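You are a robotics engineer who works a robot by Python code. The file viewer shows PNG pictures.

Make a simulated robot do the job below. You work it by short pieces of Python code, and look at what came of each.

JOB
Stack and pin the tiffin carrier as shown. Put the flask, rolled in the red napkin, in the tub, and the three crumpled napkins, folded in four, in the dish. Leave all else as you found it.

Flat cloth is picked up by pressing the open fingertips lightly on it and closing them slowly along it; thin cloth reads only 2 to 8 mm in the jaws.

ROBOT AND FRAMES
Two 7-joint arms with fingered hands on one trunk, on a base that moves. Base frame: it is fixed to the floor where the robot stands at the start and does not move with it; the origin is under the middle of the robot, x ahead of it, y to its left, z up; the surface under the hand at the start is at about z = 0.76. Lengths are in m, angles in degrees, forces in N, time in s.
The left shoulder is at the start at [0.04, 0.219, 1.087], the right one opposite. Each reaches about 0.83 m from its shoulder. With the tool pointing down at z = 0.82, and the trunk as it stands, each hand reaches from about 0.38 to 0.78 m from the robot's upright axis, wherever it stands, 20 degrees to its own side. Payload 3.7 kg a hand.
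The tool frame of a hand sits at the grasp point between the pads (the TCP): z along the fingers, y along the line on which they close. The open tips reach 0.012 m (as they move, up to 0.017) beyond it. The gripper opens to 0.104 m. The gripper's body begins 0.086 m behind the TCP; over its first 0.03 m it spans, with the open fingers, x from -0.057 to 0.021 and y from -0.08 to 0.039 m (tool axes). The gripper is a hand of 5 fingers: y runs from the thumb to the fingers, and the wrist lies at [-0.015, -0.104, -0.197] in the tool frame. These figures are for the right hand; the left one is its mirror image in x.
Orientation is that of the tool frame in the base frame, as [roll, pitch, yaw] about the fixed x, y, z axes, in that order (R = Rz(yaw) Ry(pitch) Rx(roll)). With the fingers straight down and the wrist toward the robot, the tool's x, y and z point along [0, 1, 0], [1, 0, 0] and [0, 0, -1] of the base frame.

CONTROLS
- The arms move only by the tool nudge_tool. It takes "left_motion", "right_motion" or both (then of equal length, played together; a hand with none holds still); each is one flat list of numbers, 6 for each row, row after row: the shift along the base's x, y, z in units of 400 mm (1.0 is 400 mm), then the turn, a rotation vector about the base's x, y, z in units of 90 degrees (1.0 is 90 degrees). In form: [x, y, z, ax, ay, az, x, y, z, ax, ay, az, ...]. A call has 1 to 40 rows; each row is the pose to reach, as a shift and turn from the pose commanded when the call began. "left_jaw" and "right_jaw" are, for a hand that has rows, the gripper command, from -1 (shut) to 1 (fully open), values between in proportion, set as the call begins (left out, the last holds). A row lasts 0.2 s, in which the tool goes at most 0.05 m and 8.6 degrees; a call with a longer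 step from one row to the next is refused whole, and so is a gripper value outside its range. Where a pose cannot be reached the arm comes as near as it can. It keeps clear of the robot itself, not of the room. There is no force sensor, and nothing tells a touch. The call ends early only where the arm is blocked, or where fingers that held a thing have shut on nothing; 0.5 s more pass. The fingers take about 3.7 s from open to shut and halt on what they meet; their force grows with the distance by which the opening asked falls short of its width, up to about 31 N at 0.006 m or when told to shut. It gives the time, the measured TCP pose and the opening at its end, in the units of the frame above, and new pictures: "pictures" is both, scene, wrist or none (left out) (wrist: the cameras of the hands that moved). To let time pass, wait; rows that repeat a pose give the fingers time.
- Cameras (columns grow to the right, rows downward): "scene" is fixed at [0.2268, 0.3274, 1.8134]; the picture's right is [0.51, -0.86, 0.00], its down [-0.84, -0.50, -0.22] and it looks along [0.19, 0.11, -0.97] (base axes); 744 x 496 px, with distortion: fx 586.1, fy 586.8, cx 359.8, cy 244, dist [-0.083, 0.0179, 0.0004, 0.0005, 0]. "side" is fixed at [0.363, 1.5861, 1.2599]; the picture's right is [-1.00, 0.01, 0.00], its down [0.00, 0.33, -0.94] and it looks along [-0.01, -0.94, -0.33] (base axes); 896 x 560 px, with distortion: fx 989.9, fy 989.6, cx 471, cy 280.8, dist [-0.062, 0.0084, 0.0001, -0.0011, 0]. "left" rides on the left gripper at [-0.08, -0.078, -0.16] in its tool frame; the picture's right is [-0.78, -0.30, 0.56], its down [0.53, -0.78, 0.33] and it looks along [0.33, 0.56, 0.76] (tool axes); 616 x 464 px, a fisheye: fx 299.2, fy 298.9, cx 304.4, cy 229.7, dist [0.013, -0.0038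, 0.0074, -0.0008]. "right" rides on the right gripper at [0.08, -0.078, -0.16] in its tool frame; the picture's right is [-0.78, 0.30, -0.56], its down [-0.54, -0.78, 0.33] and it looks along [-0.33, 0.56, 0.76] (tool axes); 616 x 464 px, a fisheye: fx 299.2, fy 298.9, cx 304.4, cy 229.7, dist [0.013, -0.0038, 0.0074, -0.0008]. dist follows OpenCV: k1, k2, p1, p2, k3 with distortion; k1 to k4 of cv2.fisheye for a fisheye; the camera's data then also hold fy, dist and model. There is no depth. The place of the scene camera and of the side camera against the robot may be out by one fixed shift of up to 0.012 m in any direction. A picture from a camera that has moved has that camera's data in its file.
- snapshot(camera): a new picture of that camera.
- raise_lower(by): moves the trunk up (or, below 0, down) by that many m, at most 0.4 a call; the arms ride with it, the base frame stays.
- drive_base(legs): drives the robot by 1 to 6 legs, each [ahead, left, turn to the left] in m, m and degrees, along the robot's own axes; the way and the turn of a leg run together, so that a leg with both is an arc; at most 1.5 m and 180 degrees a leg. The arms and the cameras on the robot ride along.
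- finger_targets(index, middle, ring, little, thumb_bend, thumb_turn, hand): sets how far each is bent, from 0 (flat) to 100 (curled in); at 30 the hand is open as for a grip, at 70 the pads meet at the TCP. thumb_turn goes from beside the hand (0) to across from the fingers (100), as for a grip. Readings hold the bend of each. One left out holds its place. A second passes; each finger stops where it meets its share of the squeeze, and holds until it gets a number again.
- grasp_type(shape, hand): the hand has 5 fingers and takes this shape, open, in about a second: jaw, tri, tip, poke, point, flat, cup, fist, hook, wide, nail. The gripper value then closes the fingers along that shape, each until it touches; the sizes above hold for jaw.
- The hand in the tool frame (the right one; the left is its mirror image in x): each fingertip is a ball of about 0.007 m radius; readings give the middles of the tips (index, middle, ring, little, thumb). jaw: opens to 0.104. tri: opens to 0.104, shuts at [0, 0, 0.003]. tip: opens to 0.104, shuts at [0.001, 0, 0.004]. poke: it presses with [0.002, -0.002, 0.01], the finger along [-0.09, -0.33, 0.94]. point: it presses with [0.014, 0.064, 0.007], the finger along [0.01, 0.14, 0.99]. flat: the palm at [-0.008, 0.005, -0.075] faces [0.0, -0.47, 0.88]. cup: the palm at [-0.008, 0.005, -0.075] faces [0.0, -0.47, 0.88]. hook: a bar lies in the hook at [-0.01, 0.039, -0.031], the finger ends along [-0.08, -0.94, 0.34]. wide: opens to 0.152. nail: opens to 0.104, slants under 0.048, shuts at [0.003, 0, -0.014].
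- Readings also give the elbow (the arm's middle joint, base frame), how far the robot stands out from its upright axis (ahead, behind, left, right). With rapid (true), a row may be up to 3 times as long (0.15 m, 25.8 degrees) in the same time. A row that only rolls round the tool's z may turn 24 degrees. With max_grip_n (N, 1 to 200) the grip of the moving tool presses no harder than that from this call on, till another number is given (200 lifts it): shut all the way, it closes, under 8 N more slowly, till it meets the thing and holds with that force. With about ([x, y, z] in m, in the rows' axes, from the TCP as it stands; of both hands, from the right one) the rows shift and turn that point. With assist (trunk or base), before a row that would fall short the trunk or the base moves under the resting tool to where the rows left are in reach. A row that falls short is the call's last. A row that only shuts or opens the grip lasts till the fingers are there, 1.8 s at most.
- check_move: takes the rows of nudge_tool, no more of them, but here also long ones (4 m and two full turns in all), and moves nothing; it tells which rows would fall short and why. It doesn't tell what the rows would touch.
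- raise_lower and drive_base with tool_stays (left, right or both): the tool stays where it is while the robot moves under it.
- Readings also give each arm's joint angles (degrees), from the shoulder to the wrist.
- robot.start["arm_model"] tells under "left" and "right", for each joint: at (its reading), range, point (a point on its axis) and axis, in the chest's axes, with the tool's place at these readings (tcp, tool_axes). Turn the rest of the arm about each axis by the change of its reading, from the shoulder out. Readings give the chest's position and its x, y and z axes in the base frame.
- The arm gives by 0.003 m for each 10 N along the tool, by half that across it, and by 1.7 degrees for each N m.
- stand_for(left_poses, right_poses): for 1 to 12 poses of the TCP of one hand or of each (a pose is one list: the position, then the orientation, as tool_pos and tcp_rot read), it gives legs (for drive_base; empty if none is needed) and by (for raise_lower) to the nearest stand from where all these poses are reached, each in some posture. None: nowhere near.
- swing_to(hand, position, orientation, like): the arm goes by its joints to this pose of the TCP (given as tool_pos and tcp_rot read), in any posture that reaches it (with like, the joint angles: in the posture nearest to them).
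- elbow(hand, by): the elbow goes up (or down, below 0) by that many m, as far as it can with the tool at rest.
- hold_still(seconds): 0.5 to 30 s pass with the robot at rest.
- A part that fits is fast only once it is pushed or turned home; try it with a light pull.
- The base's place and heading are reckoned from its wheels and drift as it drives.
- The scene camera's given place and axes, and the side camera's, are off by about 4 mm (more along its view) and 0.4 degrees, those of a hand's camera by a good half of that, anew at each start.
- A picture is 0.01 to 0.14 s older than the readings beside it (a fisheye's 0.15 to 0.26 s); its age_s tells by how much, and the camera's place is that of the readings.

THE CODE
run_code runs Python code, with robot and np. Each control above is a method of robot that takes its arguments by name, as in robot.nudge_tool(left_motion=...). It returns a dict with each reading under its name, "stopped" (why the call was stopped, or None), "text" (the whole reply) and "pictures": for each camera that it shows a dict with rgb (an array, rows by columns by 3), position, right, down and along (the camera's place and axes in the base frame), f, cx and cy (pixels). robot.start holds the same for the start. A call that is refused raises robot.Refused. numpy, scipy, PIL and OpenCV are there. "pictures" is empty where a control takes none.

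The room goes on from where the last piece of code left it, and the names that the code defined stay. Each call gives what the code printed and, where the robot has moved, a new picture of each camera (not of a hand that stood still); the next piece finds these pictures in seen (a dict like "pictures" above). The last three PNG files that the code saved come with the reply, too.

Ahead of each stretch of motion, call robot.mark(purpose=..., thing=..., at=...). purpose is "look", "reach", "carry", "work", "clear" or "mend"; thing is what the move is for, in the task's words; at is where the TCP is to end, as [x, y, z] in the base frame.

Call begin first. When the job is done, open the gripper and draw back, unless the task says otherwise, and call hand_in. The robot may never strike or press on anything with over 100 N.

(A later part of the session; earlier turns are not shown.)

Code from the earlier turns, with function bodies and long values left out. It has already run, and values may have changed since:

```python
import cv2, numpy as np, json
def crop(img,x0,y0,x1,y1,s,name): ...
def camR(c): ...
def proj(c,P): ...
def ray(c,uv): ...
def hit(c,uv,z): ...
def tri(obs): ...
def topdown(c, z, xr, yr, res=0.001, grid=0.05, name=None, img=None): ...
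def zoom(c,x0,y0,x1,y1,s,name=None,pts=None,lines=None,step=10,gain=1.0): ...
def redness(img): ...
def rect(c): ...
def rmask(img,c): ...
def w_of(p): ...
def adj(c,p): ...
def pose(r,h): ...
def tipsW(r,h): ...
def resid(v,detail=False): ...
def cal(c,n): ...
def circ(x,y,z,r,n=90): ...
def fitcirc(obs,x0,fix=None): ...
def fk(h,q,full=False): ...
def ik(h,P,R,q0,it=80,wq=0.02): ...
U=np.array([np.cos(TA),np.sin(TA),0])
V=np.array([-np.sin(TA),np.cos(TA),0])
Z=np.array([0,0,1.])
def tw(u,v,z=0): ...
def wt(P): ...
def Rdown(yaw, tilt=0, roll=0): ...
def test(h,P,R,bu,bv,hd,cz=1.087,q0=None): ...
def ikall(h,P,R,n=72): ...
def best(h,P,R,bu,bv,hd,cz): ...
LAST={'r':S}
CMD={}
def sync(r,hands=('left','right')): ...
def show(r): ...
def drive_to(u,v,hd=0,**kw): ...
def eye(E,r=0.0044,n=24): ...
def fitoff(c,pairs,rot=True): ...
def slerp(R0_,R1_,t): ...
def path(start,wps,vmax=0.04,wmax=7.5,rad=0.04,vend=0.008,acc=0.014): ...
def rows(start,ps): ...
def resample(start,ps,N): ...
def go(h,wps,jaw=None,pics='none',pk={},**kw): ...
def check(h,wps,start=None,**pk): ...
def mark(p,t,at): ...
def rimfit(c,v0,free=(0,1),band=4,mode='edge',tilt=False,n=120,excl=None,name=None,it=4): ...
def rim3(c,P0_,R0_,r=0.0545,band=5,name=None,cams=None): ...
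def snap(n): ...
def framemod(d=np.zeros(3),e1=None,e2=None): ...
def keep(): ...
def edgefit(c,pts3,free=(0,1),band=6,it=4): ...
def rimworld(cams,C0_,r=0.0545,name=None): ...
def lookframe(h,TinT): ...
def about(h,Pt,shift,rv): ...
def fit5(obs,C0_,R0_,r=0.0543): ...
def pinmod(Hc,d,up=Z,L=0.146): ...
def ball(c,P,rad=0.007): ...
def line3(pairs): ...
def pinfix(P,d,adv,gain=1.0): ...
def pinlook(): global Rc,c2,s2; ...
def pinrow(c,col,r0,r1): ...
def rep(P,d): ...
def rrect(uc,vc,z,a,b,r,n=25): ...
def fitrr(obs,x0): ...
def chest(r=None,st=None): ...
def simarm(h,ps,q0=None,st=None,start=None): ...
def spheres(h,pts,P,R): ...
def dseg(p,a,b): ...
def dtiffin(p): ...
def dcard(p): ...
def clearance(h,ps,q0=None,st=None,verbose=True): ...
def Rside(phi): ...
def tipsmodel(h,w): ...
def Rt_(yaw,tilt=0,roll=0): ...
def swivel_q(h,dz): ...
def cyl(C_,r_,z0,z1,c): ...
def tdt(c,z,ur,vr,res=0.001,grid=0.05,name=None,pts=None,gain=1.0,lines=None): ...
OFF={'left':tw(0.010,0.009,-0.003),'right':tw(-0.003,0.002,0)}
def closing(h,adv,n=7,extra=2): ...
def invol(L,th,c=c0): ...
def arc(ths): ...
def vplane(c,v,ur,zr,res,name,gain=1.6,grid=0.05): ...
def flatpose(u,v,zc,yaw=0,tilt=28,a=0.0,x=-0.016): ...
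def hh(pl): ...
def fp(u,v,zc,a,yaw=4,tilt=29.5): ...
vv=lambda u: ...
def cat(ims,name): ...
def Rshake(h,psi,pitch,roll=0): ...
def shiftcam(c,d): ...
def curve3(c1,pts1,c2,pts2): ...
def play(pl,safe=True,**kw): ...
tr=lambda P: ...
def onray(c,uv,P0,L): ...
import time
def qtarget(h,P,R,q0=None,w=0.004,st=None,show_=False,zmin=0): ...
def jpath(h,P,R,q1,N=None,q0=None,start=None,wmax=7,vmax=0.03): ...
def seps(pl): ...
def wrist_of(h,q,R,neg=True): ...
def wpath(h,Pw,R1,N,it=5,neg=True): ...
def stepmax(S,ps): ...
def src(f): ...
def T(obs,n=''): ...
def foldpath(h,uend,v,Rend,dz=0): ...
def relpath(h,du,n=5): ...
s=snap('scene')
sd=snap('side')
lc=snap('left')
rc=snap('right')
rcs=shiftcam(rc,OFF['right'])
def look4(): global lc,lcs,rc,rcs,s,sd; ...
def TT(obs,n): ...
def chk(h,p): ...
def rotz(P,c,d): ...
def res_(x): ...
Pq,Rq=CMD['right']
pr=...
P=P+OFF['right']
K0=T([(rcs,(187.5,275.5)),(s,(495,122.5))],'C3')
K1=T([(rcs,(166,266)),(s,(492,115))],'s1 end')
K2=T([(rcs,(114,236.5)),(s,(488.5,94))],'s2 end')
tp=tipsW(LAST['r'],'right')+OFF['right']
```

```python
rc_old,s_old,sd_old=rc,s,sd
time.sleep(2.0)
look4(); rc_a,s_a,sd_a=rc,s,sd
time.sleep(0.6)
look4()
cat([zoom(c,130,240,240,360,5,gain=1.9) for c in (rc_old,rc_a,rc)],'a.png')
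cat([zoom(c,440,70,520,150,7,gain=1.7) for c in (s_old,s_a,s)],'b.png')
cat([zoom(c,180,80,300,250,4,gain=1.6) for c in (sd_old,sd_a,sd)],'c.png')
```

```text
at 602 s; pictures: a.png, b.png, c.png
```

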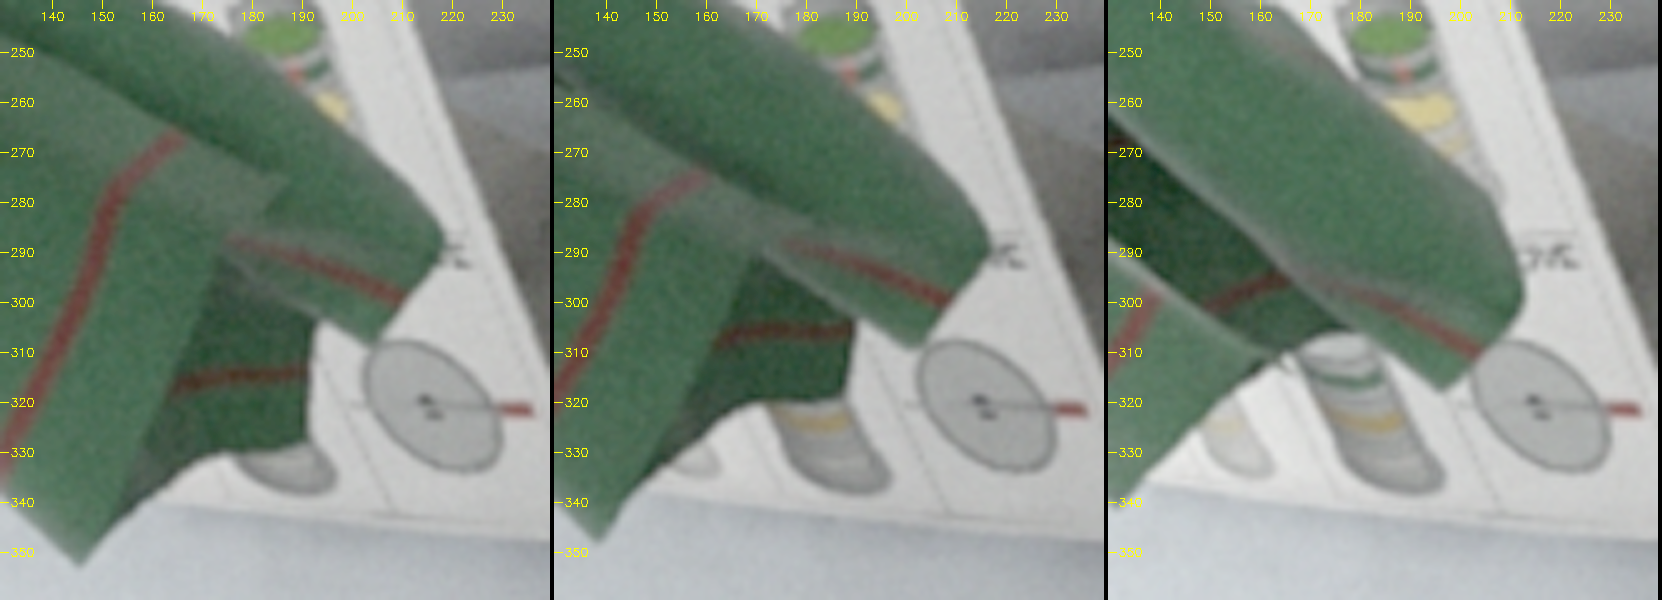

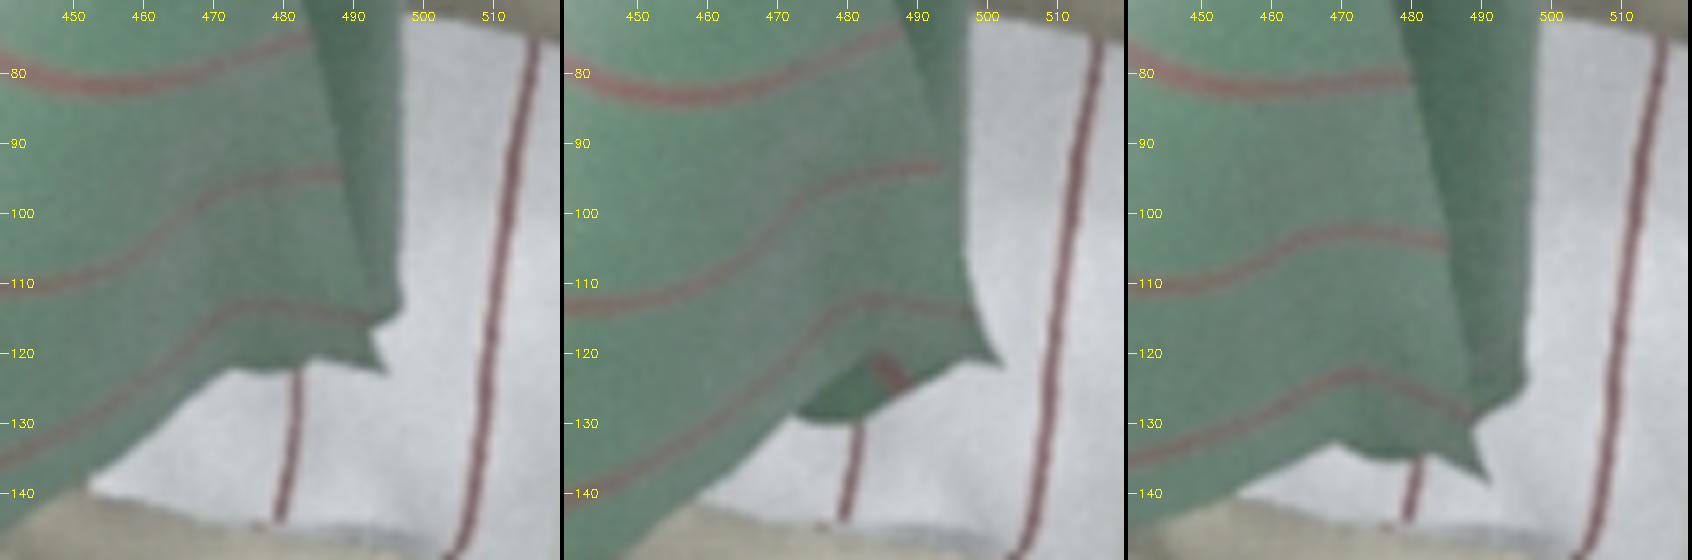

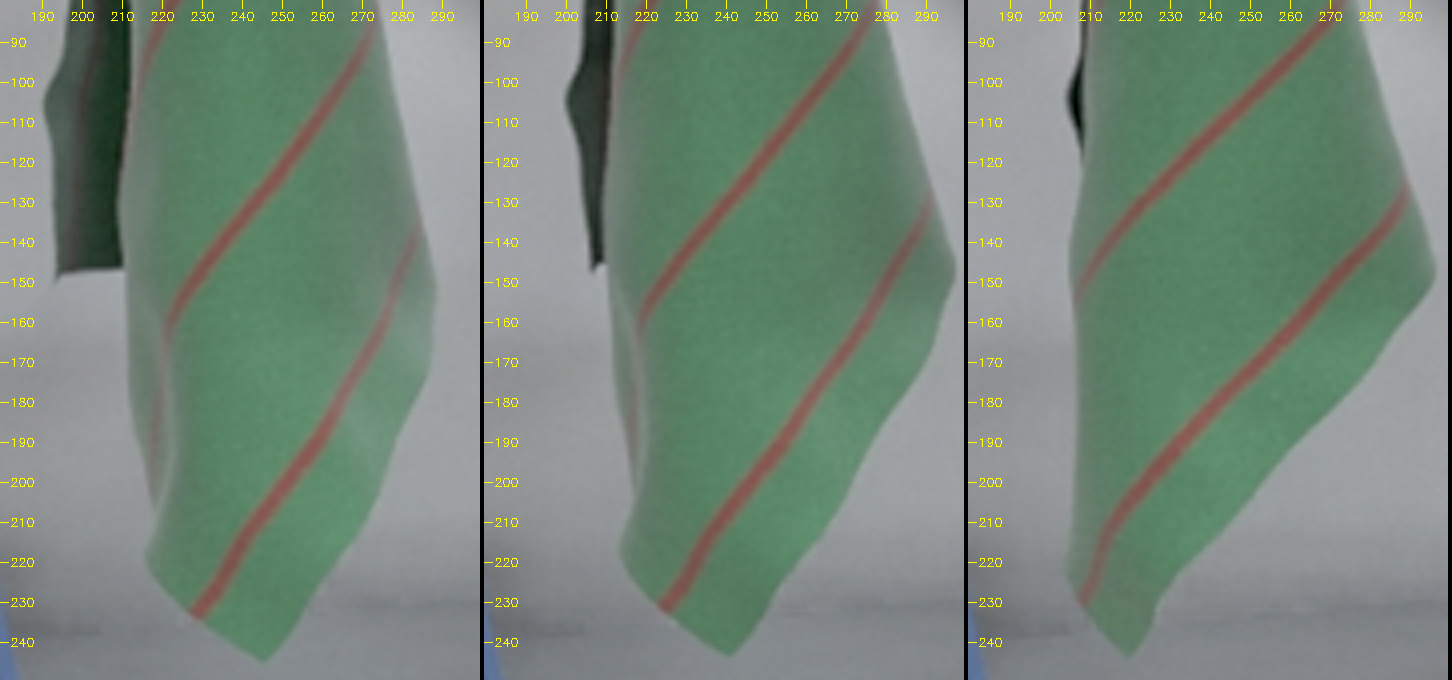

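```python
r=robot.hold_still(seconds=12); LAST['r']=r
ims=[]
for k in range(4):
    look4(); ims.append((rc,s)); time.sleep(0.25)
cat([zoom(c[0],130,240,240,360,4,gain=1.9) for c in ims],'a.png')
cat([zoom(c[1],450,90,520,150,6,gain=1.7) for c in ims],'b.png')
```

```text
at 615 s; pictures: scene, side, a.png, b.png
```

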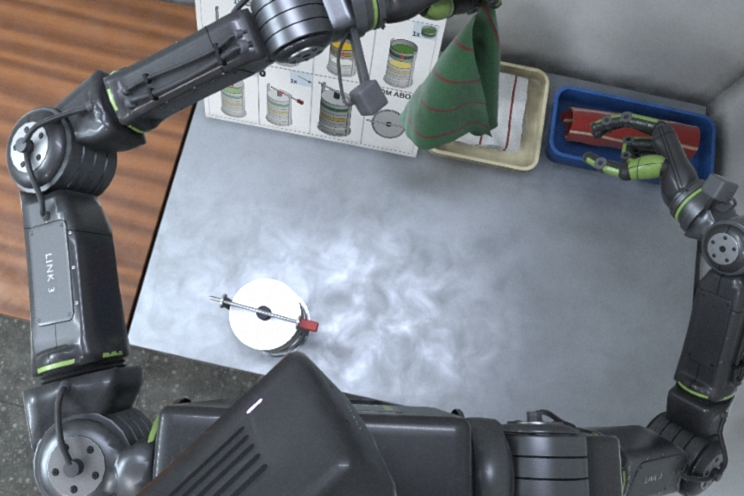

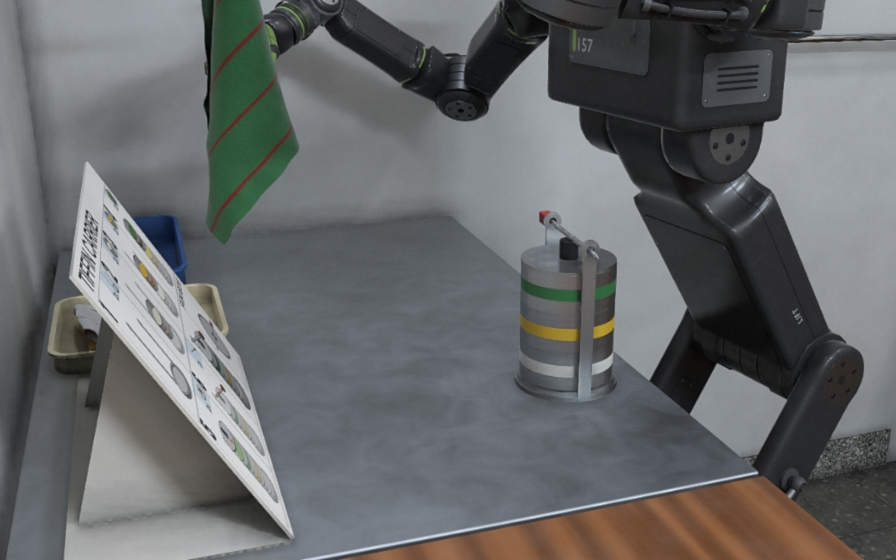

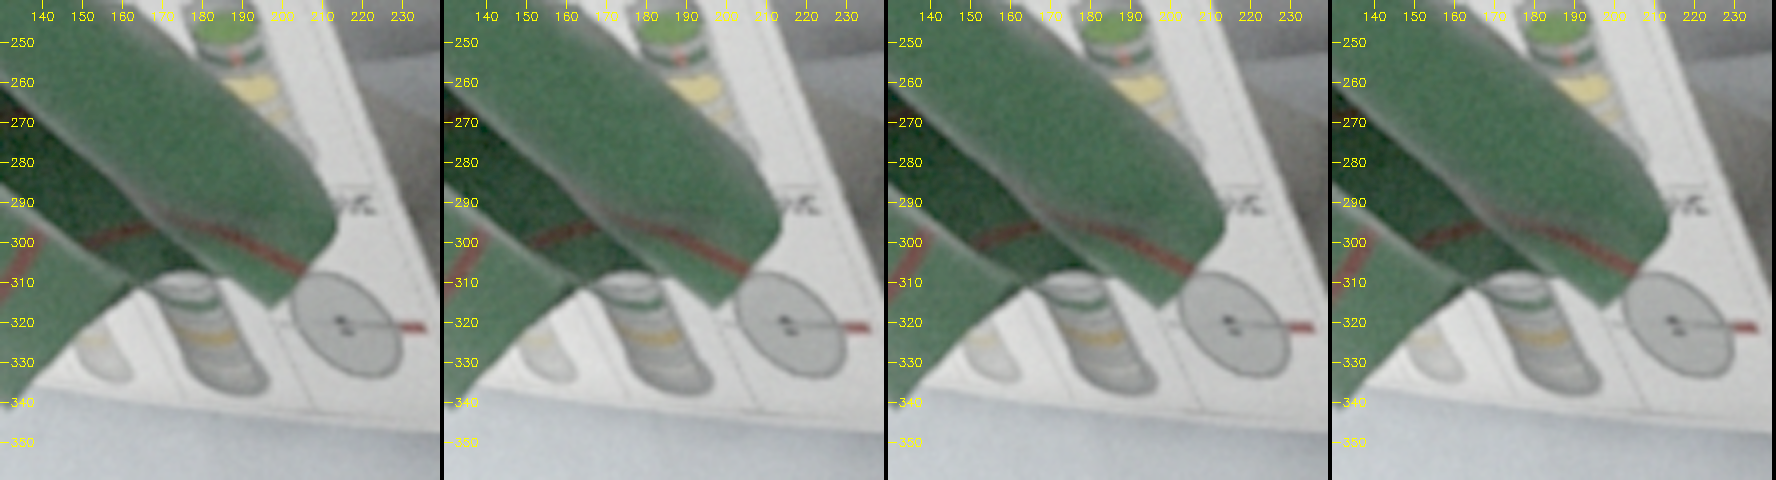

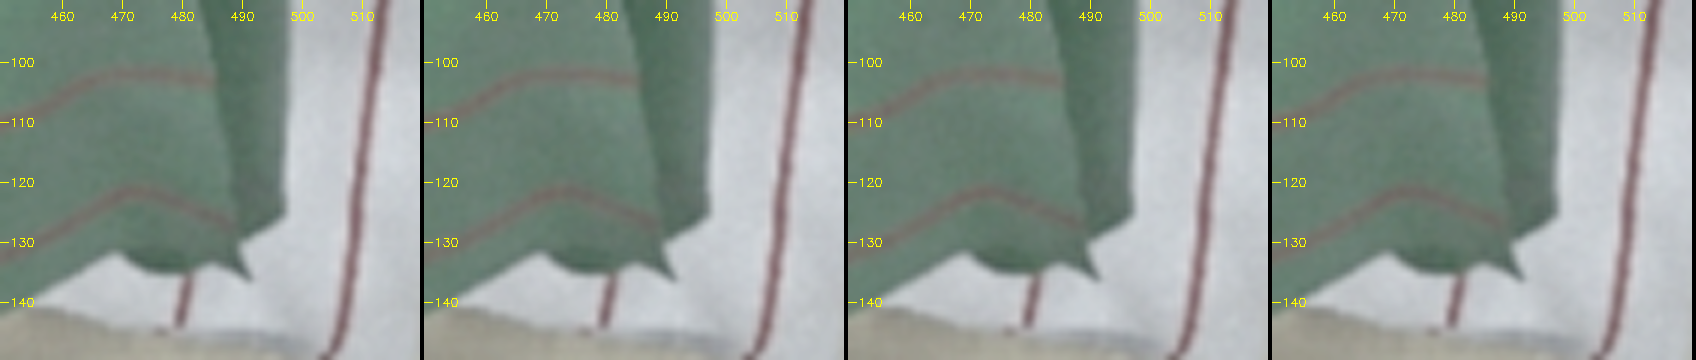

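```python
zoom(rc,60,230,230,380,6.5,gain=2.0,name='a.png')
zoom(s,425,65,515,155,10,gain=1.8,name='b.png')
```

```text
at 615 s; pictures: a.png, b.png
```

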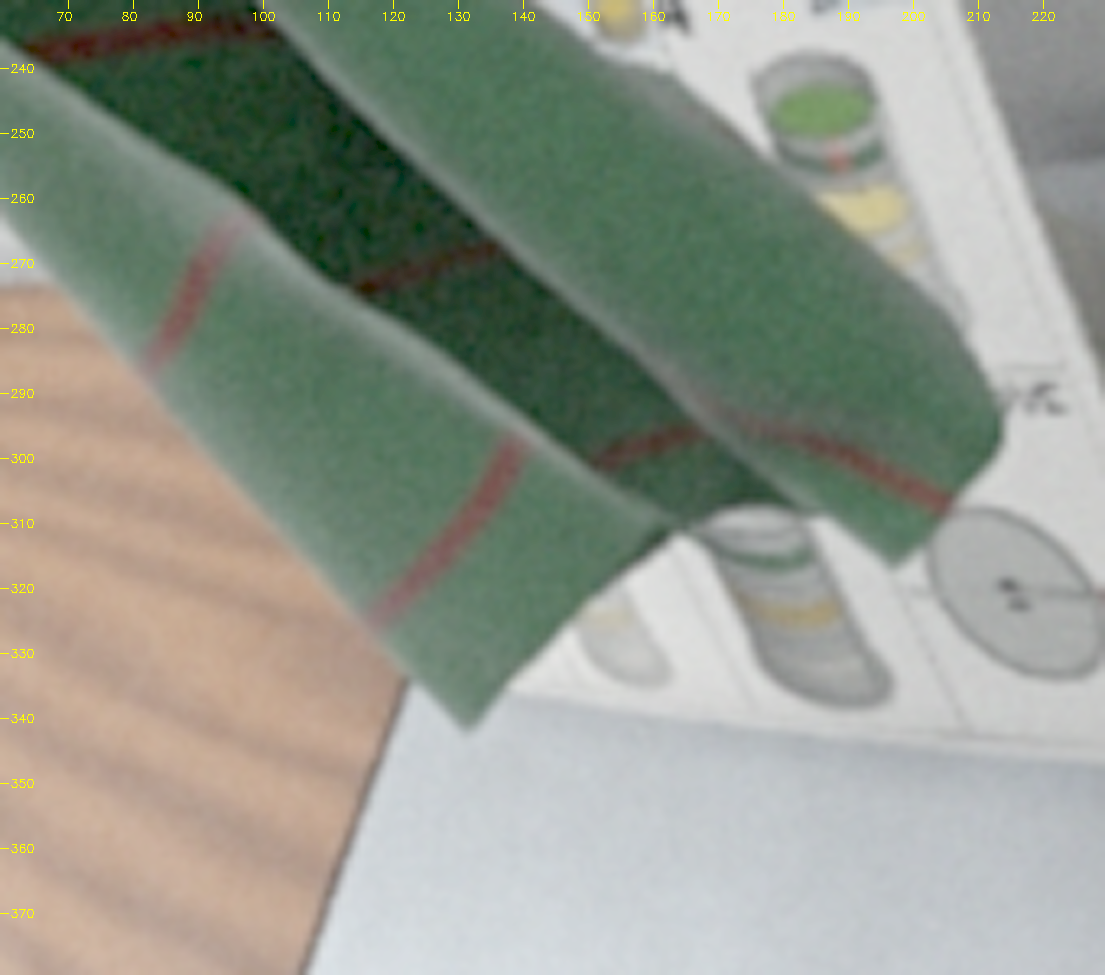

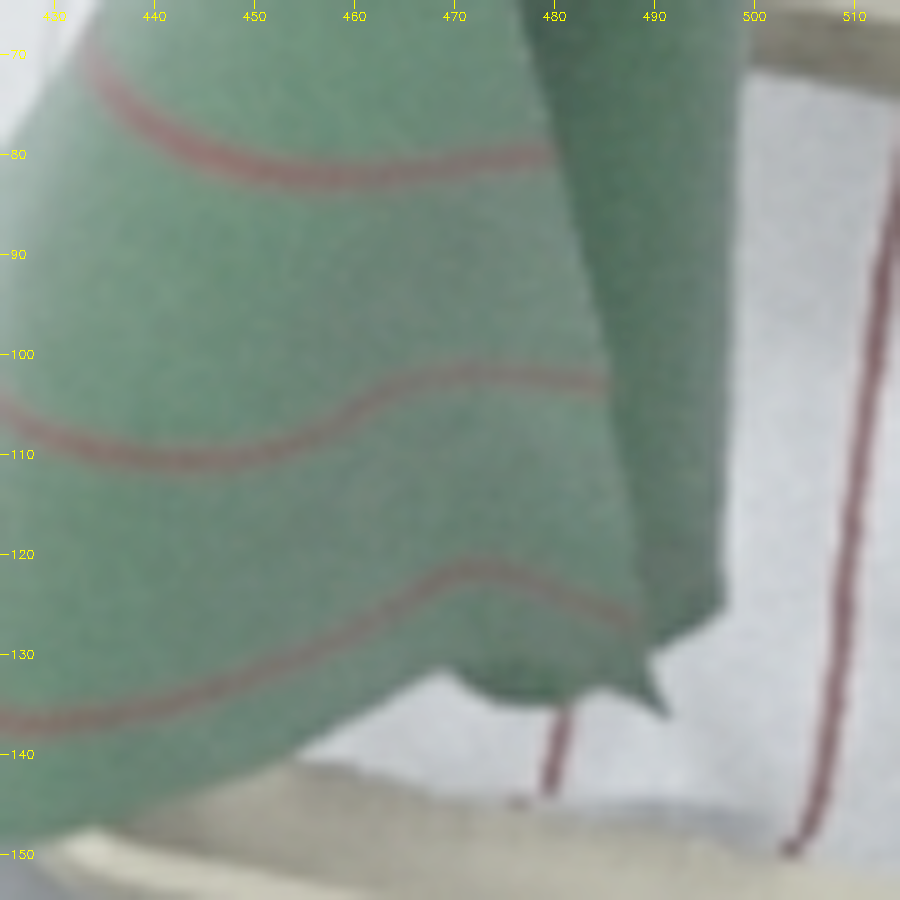

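```python
P,R=pose(LAST['r'],'right'); P=P+OFF['right']
ds=np.array([1.5,0.0]); dr=np.array([-1.0,0.0])
f=lambda p,d:np.array(p,float)-d
K0=TT([(rcs,f((163,311),dr)),(s,f((491.5,136.5),ds))],'C3')
K1=TT([(rcs,f((140,297),dr)),(s,f((488.7,127.5),ds))],'s1 end')
K2=TT([(rcs,f((97,262),dr)),(s,f((485.7,103),ds))],'s2 end')
for uv in [(488.7,127.5),(480,123.5),(472,121.5),(462,126),(450,131.5),(440,135)]:
    (X_,e),=curve3(s,[f(uv,ds)],rcs,[f(p,dr) for p in [(140,296),(136,303),(130,312),(123,319),(116,326)]]); print('stripe',uv,np.round(wt(X_),3),round(e,1))
for uv in [(491.5,136.5),(485,133),(476,131.5),(469,131.5),(460,136.5),(450,141)]:
    (X_,e),=curve3(s,[f(uv,ds)],rcs,[f(p,dr) for p in [(164,311),(155,317),(148,324),(140,333),(131,342)]]); print('edge',uv,np.round(wt(X_),3),round(e,1))
TT([(rcs,f((214,296),dr)),(s,f((497,125),ds))],'far fold')
for uv in [(489,130),(485,133),(480,135),(474,134)]:
    print(uv,tri([(rcs,f((197,317),dr)),(s,f(uv,ds))])[1],np.round(wt(tri([(rcs,f((197,317),dr)),(s,f(uv,ds))])[0]),3))
```

```text
C3 [0.6842 0.127  1.0622] [[-0.0, 0.9], [0.1, -0.6]]
    tool [ 0.0564 -0.0361  0.1233]
s1 end [0.6854 0.136  1.0856] [[-0.0, 0.9], [0.2, -0.6]]
    tool [ 0.0811 -0.0365  0.1186]
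s2 end [0.6933 0.1517 1.1325] [[0.1, -1.1], [-0.2, 0.7]]
    tool [ 0.1298 -0.0313  0.1079]
stripe (488.7, 127.5) [0.684 0.136 1.086] 0.2
stripe (480, 123.5) [0.691 0.148 1.078] 0.2
stripe (472, 121.5) [0.695 0.158 1.072] 0.3
stripe (462, 126) [0.688 0.17  1.066] 0.2
stripe (450, 131.5) [0.679 0.185 1.06 ] 0.3
stripe (440, 135) [0.673 0.198 1.057] 0.1
edge (491.5, 136.5) [0.683 0.127 1.064] 0.2
edge (485, 133) [0.69  0.136 1.055] 1.3
edge (476, 131.5) [0.694 0.148 1.046] 0.8
edge (469, 131.5) [0.695 0.157 1.039] 0.1
edge (460, 136.5) [0.684 0.168 1.04 ] 0.1
edge (450, 141) [0.676 0.181 1.036] 0.3
far fold [0.7266 0.1147 1.0157] [[-0.0, 0.9], [0.2, -0.6]]
    tool [0.0144 0.0076 0.1441]
(489, 130) [array([-0.1, -5.4]), array([-0.8,  3.8])] [0.706 0.126 1.021]
(485, 133) [array([-0. , -2.8]), array([-0.4,  2. ])] [0.706 0.131 1.016]
(480, 135) [array([-0. , -0.8]), array([-0.1,  0.6])] [0.707 0.137 1.009]
(474, 134) [array([-0. , -0.7]), array([-0.1,  0.5])] [0.71  0.145 1.001]
at 615 s; pictures: none, as the robot has not moved
```

```python
RgR=Rshake('right',74,30,0)
GR=tw(0.6885,0.1417,1.067)-OFF['right']-0.003*RgR[:,2]
ad=np.cos(np.radians(74))*U+np.sin(np.radians(74))*V; ad=ad*np.cos(np.radians(15))-Z*np.sin(np.radians(15))
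p=path(CMD['right'],[(GR-0.075*ad,RgR),(GR-0.036*ad,RgR)],vmax=0.018,vend=0.004,rad=0.02)
clearance('right',p+[(GR,RgR)]); print(hh({'right':p}))
rc_a=rcs
mark('reach','green napkin',GR)
r=play({'right':p},jaw={'right':0.022/0.052-1})
look4()
P,R=pose(LAST['r'],'right'); P=P+OFF['right']; tp=tipsW(LAST['r'],'right')+OFF['right']
KK=np.array([K0,K1,K2])
cat([zoom(s,465,85,555,175,9,gain=1.8,pts=np.r_[proj(s,KK),proj(s,tp)]+ds),zoom(rc,170,200,350,360,5,gain=1.9,pts=proj(rcs,KK)+dr)],'a.png')
```

```text
right clear {'tiffin': (0.332, 'upper', 8), 'wall': (0.084, 'elbow', 0), 'card': (0.238, 'knuckle', 8), 'table': (0.158, 'elbow', 8)} ikerr 0.000 end q [8, 43, 2, 132, 46, -62, 81] elbow [ 0.36 -0.16  0.98]
(0.159, 'tips', 'tips', 7)
t=617.2 stopped=None base=[0.0923, 0.3099, 28.3] chest z=1.210
  left [0.6401, 0.4072, 1.2751] [135.3, 0.2, 53.7] w=0.0000 jaw q [94, 16, -70, 88, 75, -30, 17] elbow(uvz) [0.48 0.6  1.24]
  right [0.614, 0.3171, 1.0781] [-179.4, -59.9, 92.2] w=0.0224 tri q [2, 47, 12, 133, 56, -61, 77] elbow(uvz) [ 0.33 -0.17  1.  ]
at 618 s; pictures: scene, right, side, a.png
```

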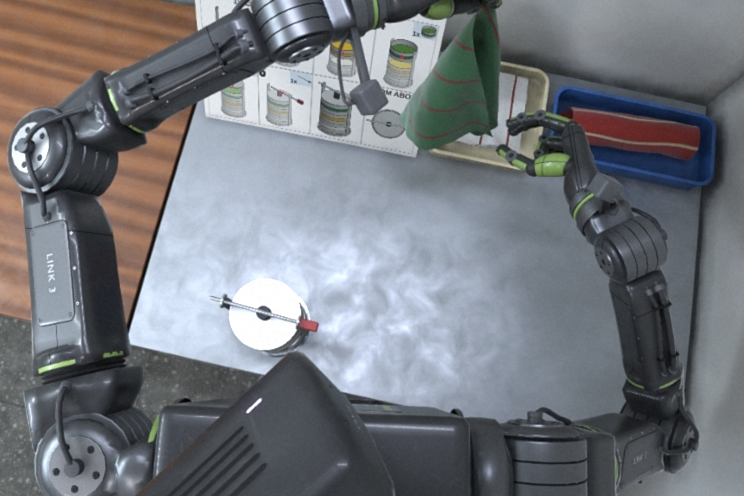

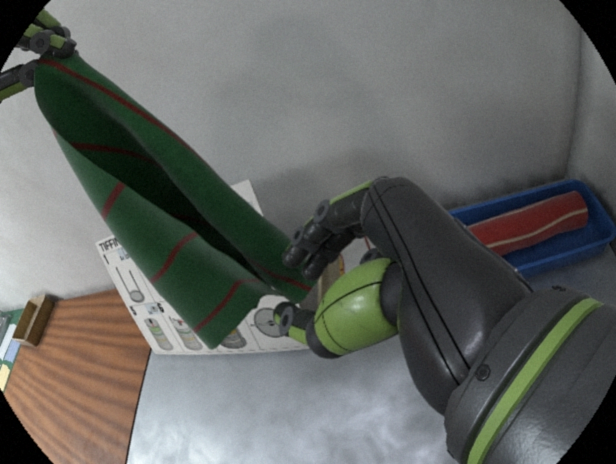

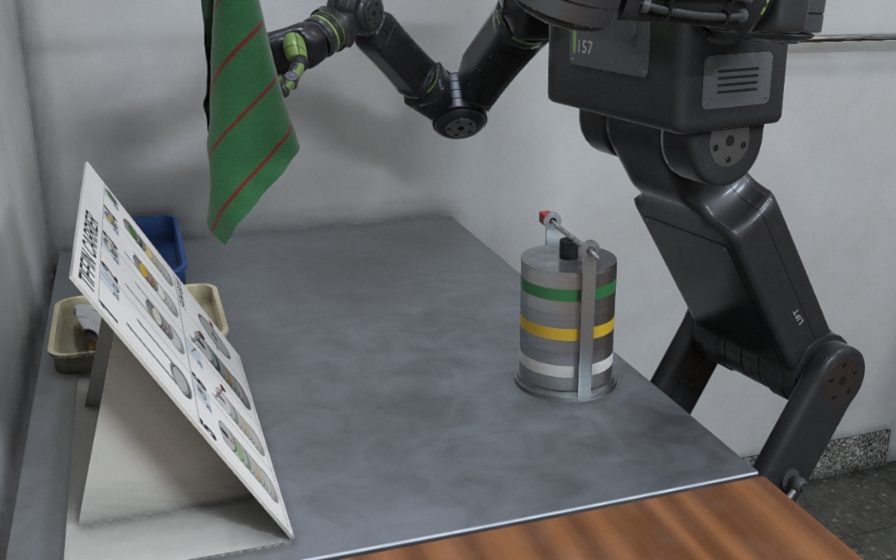

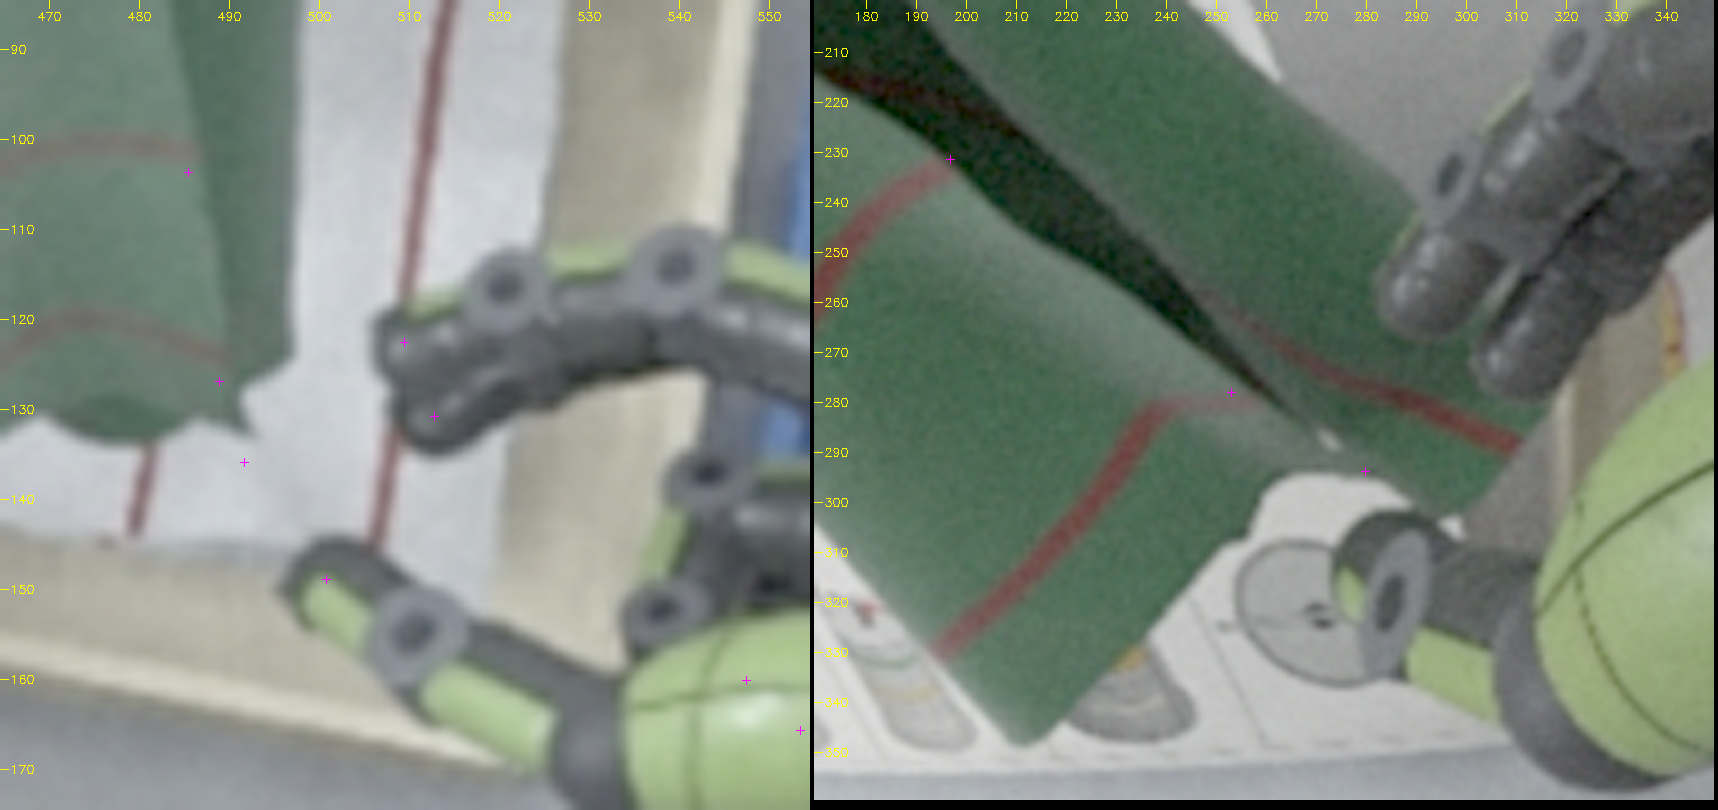

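```python
look4()
ds=np.array([1.0,0.0]); dr=np.array([-1.0,0.0])
cat([zoom(s,470,105,520,155,14,gain=1.8),zoom(rc,230,250,320,330,9,gain=2.0)],'a.png')
K0=TT([(rcs,f((287,297),dr)),(s,f((493,133.5),ds))],'C3')
K1=TT([(rcs,f((262,280),dr)),(s,f((490,124.5),ds))],'s1 end')
K2=TT([(rcs,f((199,233),dr)),(s,f((486.5,101.5),ds))],'s2 end')
K4=TT([(rcs,f((240,280),dr)),(s,f((474,120),ds))],'s1 valley')
print(np.round(R.T@(GR+OFF['right']-P),4))
```

```text
C3 [0.6884 0.1247 1.0553] [[0.2, -4.1], [-0.9, 2.0]]
    tool [-0.0094  0.0044  0.0291]
s1 end [0.6909 0.134  1.0775] [[0.3, -3.2], [-0.8, 1.5]]
    tool [0.0146 0.0042 0.0264]
s2 end [0.6954 0.1509 1.1313] [[0.7, -3.1], [-0.9, 1.3]]
    tool [0.07   0.0037 0.0145]
s1 valley [0.6956 0.156  1.0743] [[0.2, -1.6], [-0.4, 0.8]]
    tool [0.0232 0.0028 0.0474]
[ 0.0089 -0.0002  0.0345]
at 618 s; pictures: a.png
```

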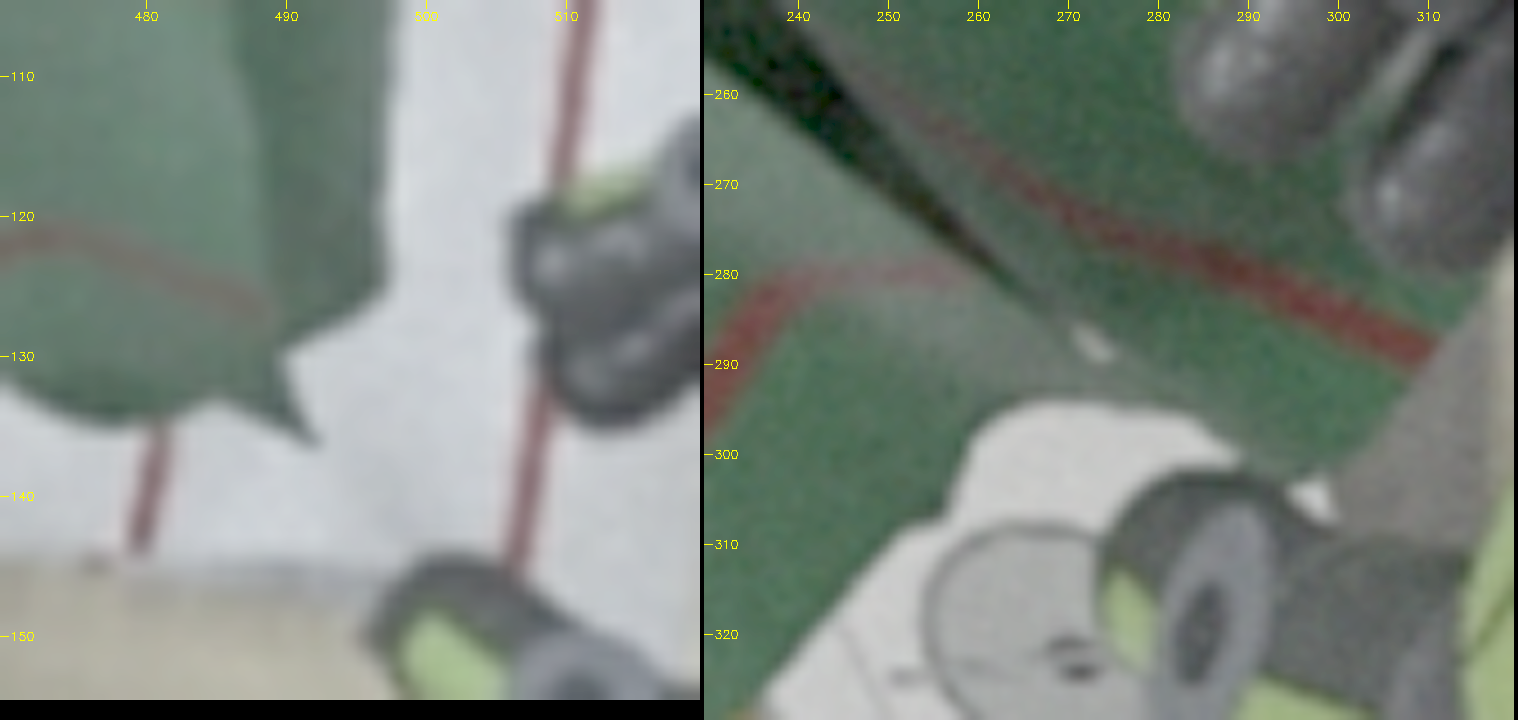

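```python
K0=TT([(rcs,f((289,301),dr)),(s,f((492.3,136.3),ds))],'C3')
K1=TT([(rcs,f((262,280),dr)),(s,f((489,127),ds))],'s1 end')
Pc,Rc_=CMD['right']
e1=(K1-K0)/np.linalg.norm(K1-K0); t0=R.T@(K0-P); t1=R.T@e1; e2=np.array([-t1[2],0,t1[0]])
tg=t0+0.013*(t1+e2); tg[2]-=0.001; tg[1]=0.5*(t0[1]+0.002); print(np.round(tg,4))
GR=Pc+Rc_@tg
r=go('right',[(GR,Rc_)],pk=dict(vmax=0.008,vend=0.003))
rc1=snap('right'); s1_=snap('scene')
cat([zoom(s1_,455,95,535,175,9,gain=1.8),zoom(rc1,230,220,350,340,7,gain=2.0)],'a.png')
```

```text
C3 [0.686  0.1244 1.0522] [[0.1, -3.4], [-0.7, 1.7]]
    tool [-0.0126  0.0022  0.0299]
s1 end [0.6891 0.1341 1.077 ] [[0.1, -0.7], [-0.2, 0.3]]
    tool [0.014  0.0024 0.0263]
[0.002  0.0021 0.0401]
t=619.3 stopped=None base=[0.0923, 0.3099, 28.3] chest z=1.210
  left [0.6406, 0.407, 1.2749] [135.3, 0.1, 53.9] w=0.0000 jaw q [94, 16, -70, 88, 75, -30, 17] elbow(uvz) [0.48 0.6  1.24]
  right [0.6142, 0.3525, 1.0596] [-179.4, -60.0, 92.2] w=0.0224 tri q [7, 42, 2, 131, 47, -61, 79] elbow(uvz) [ 0.35 -0.15  0.98]
at 620 s; pictures: scene, right, side, a.png
```

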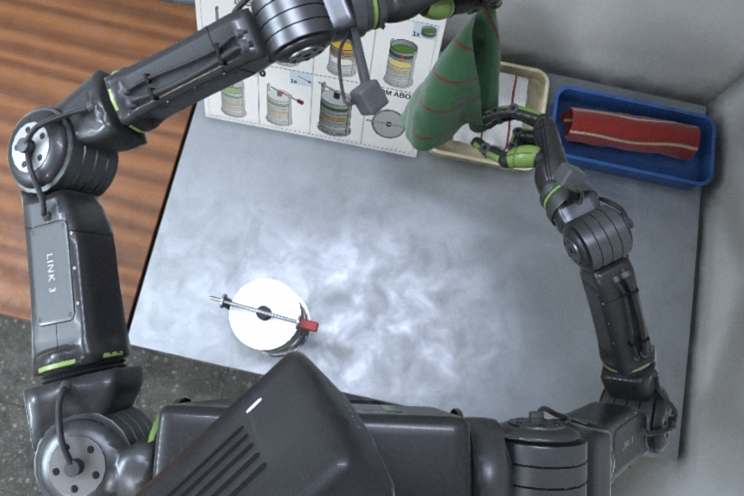

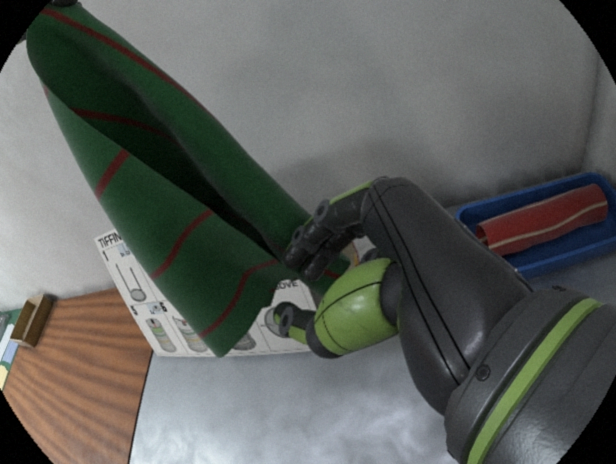

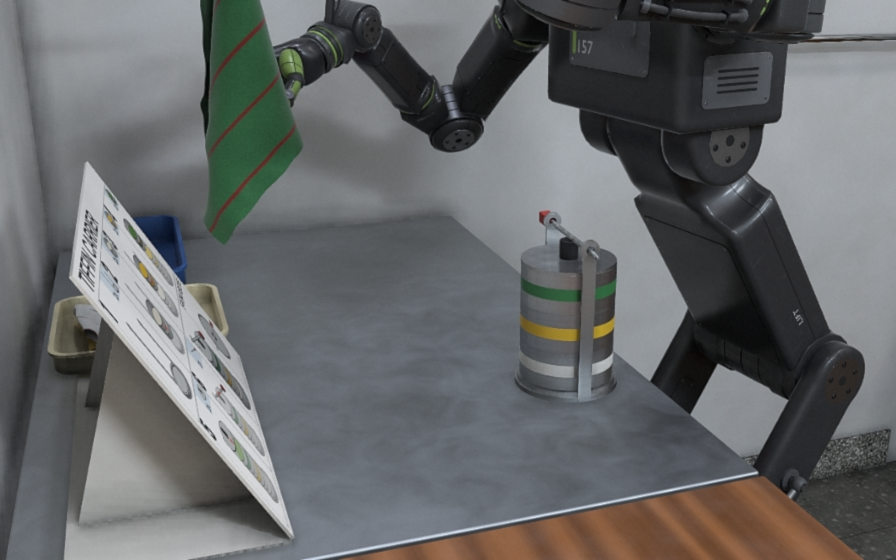

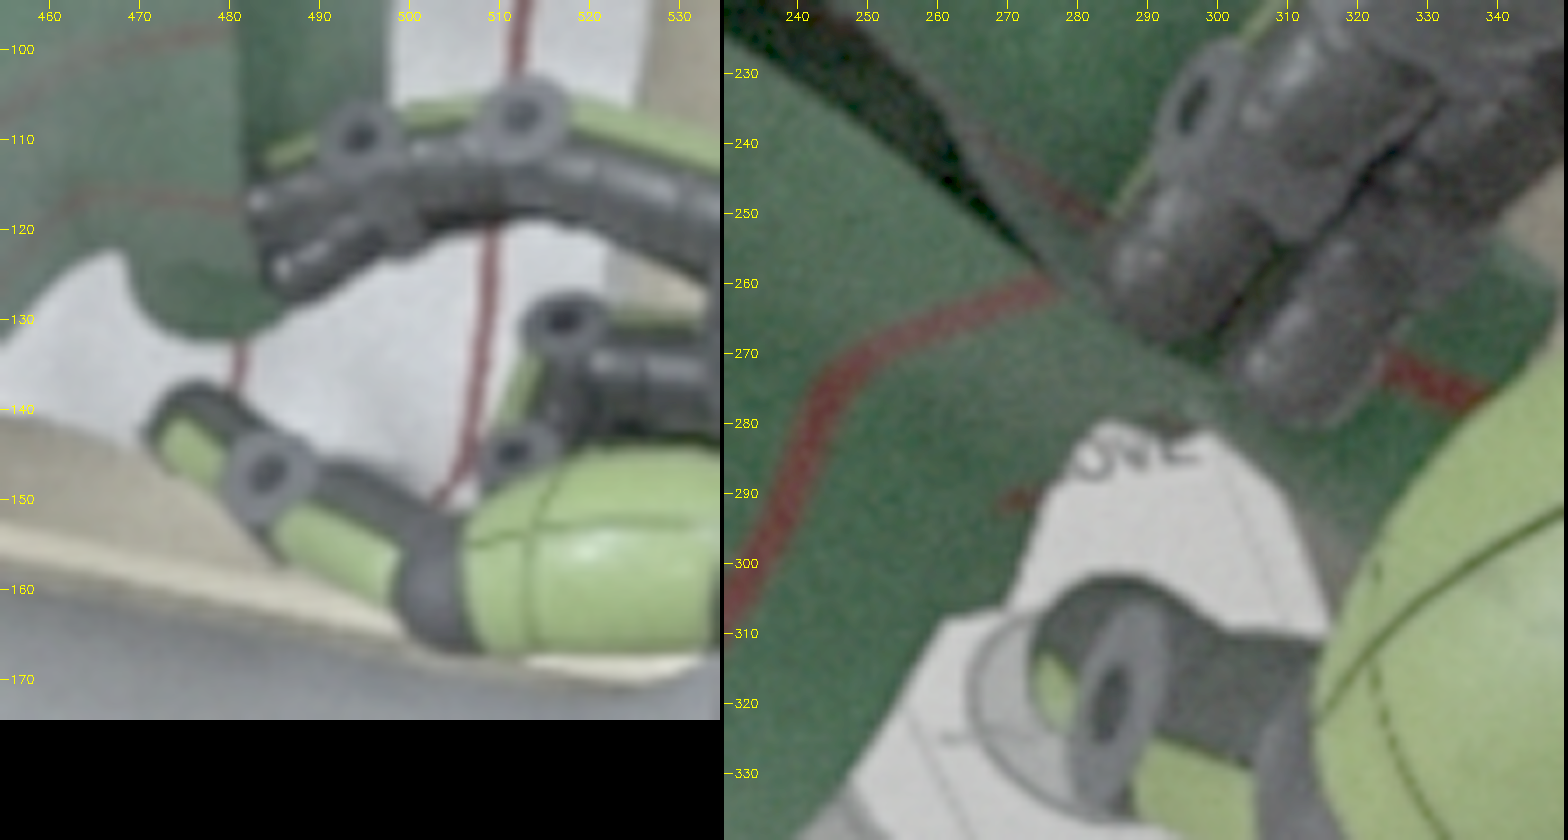

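```python
look4()
P,R=pose(LAST['r'],'right'); P=P+OFF['right']; tp=tipsW(LAST['r'],'right')+OFF['right']
cat([zoom(s,455,95,515,155,13,gain=2.0,pts=proj(s,tp)+ds),zoom(rc,230,220,350,340,7,gain=2.2,pts=proj(rcs,tp)+dr)],'a.png')
K1=TT([(rcs,f((277,261),dr)),(s,f((482,118),ds))],'s1 end')
K4=TT([(rcs,f((248,272),dr)),(s,f((465,115.5),ds))],'s1 valley')
K5=TT([(rcs,f((284,280),dr)),(s,f((468,122),ds))],'edge valley')
print(LAST['r']['right_fingertips'])
```

```text
s1 end [0.7    0.1459 1.077 ] [[0.3, -1.3], [-0.4, 0.5]]
    tool [ 0.0195  0.0078 -0.0012]
s1 valley [0.6995 0.1695 1.0738] [[0.3, -2.4], [-0.6, 1.1]]
    tool [0.0279 0.0009 0.02  ]
edge valley [0.7093 0.1598 1.0404] [[-0.0, 0.4], [0.1, -0.2]]
    tool [-0.0042  0.0132  0.0309]
[[0.0092, 0.0184, 0.0041], [-0.0094, 0.0178, 0.0038], [-0.0255, -0.0074, -0.0544], [-0.0361, -0.008, -0.0612], [-0.0003, -0.0188, 0.0034]]
at 621 s; pictures: a.png
```

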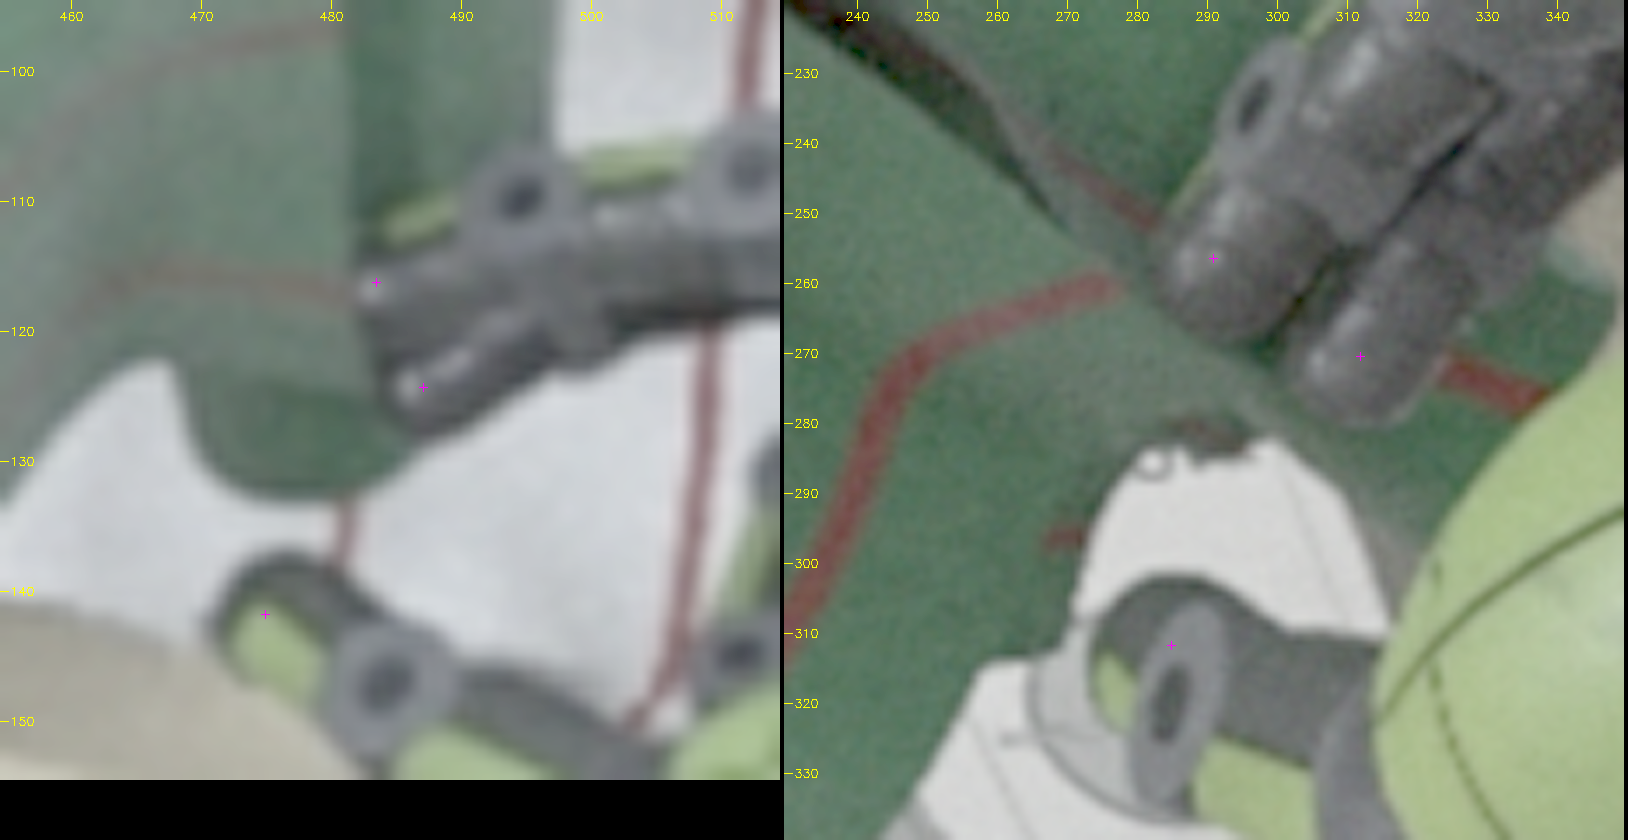

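```python
Pc,Rc_=CMD['right']
mark('mend','green napkin',Pc+Rc_@np.array([0,0.009,-0.002]))
r=play({'right':[(Pc+Rc_@np.array([0,0.009,-0.002])*k/3,Rc_) for k in (1,2,3)]})
time.sleep(1.5)
look4()
P,R=pose(LAST['r'],'right'); P=P+OFF['right']; tp=tipsW(LAST['r'],'right')+OFF['right']
cat([zoom(s,455,95,515,155,13,gain=2.0,pts=proj(s,tp)+ds),zoom(rc,230,220,350,340,7,gain=2.2,pts=proj(rcs,tp)+dr)],'a.png')
```

```text
t=621.5 stopped=None base=[0.0923, 0.3099, 28.3] chest z=1.210
  left [0.6406, 0.4068, 1.2749] [135.3, 0.2, 53.7] w=0.0000 jaw q [94, 16, -70, 88, 75, -30, 17] elbow(uvz) [0.48 0.6  1.24]
  right [0.6231, 0.3509, 1.0605] [-179.4, -60.0, 92.2] w=0.0224 tri q [8, 43, 2, 130, 48, -60, 78] elbow(uvz) [ 0.36 -0.15  0.98]
at 622 s; pictures: scene, right, side, a.png
```

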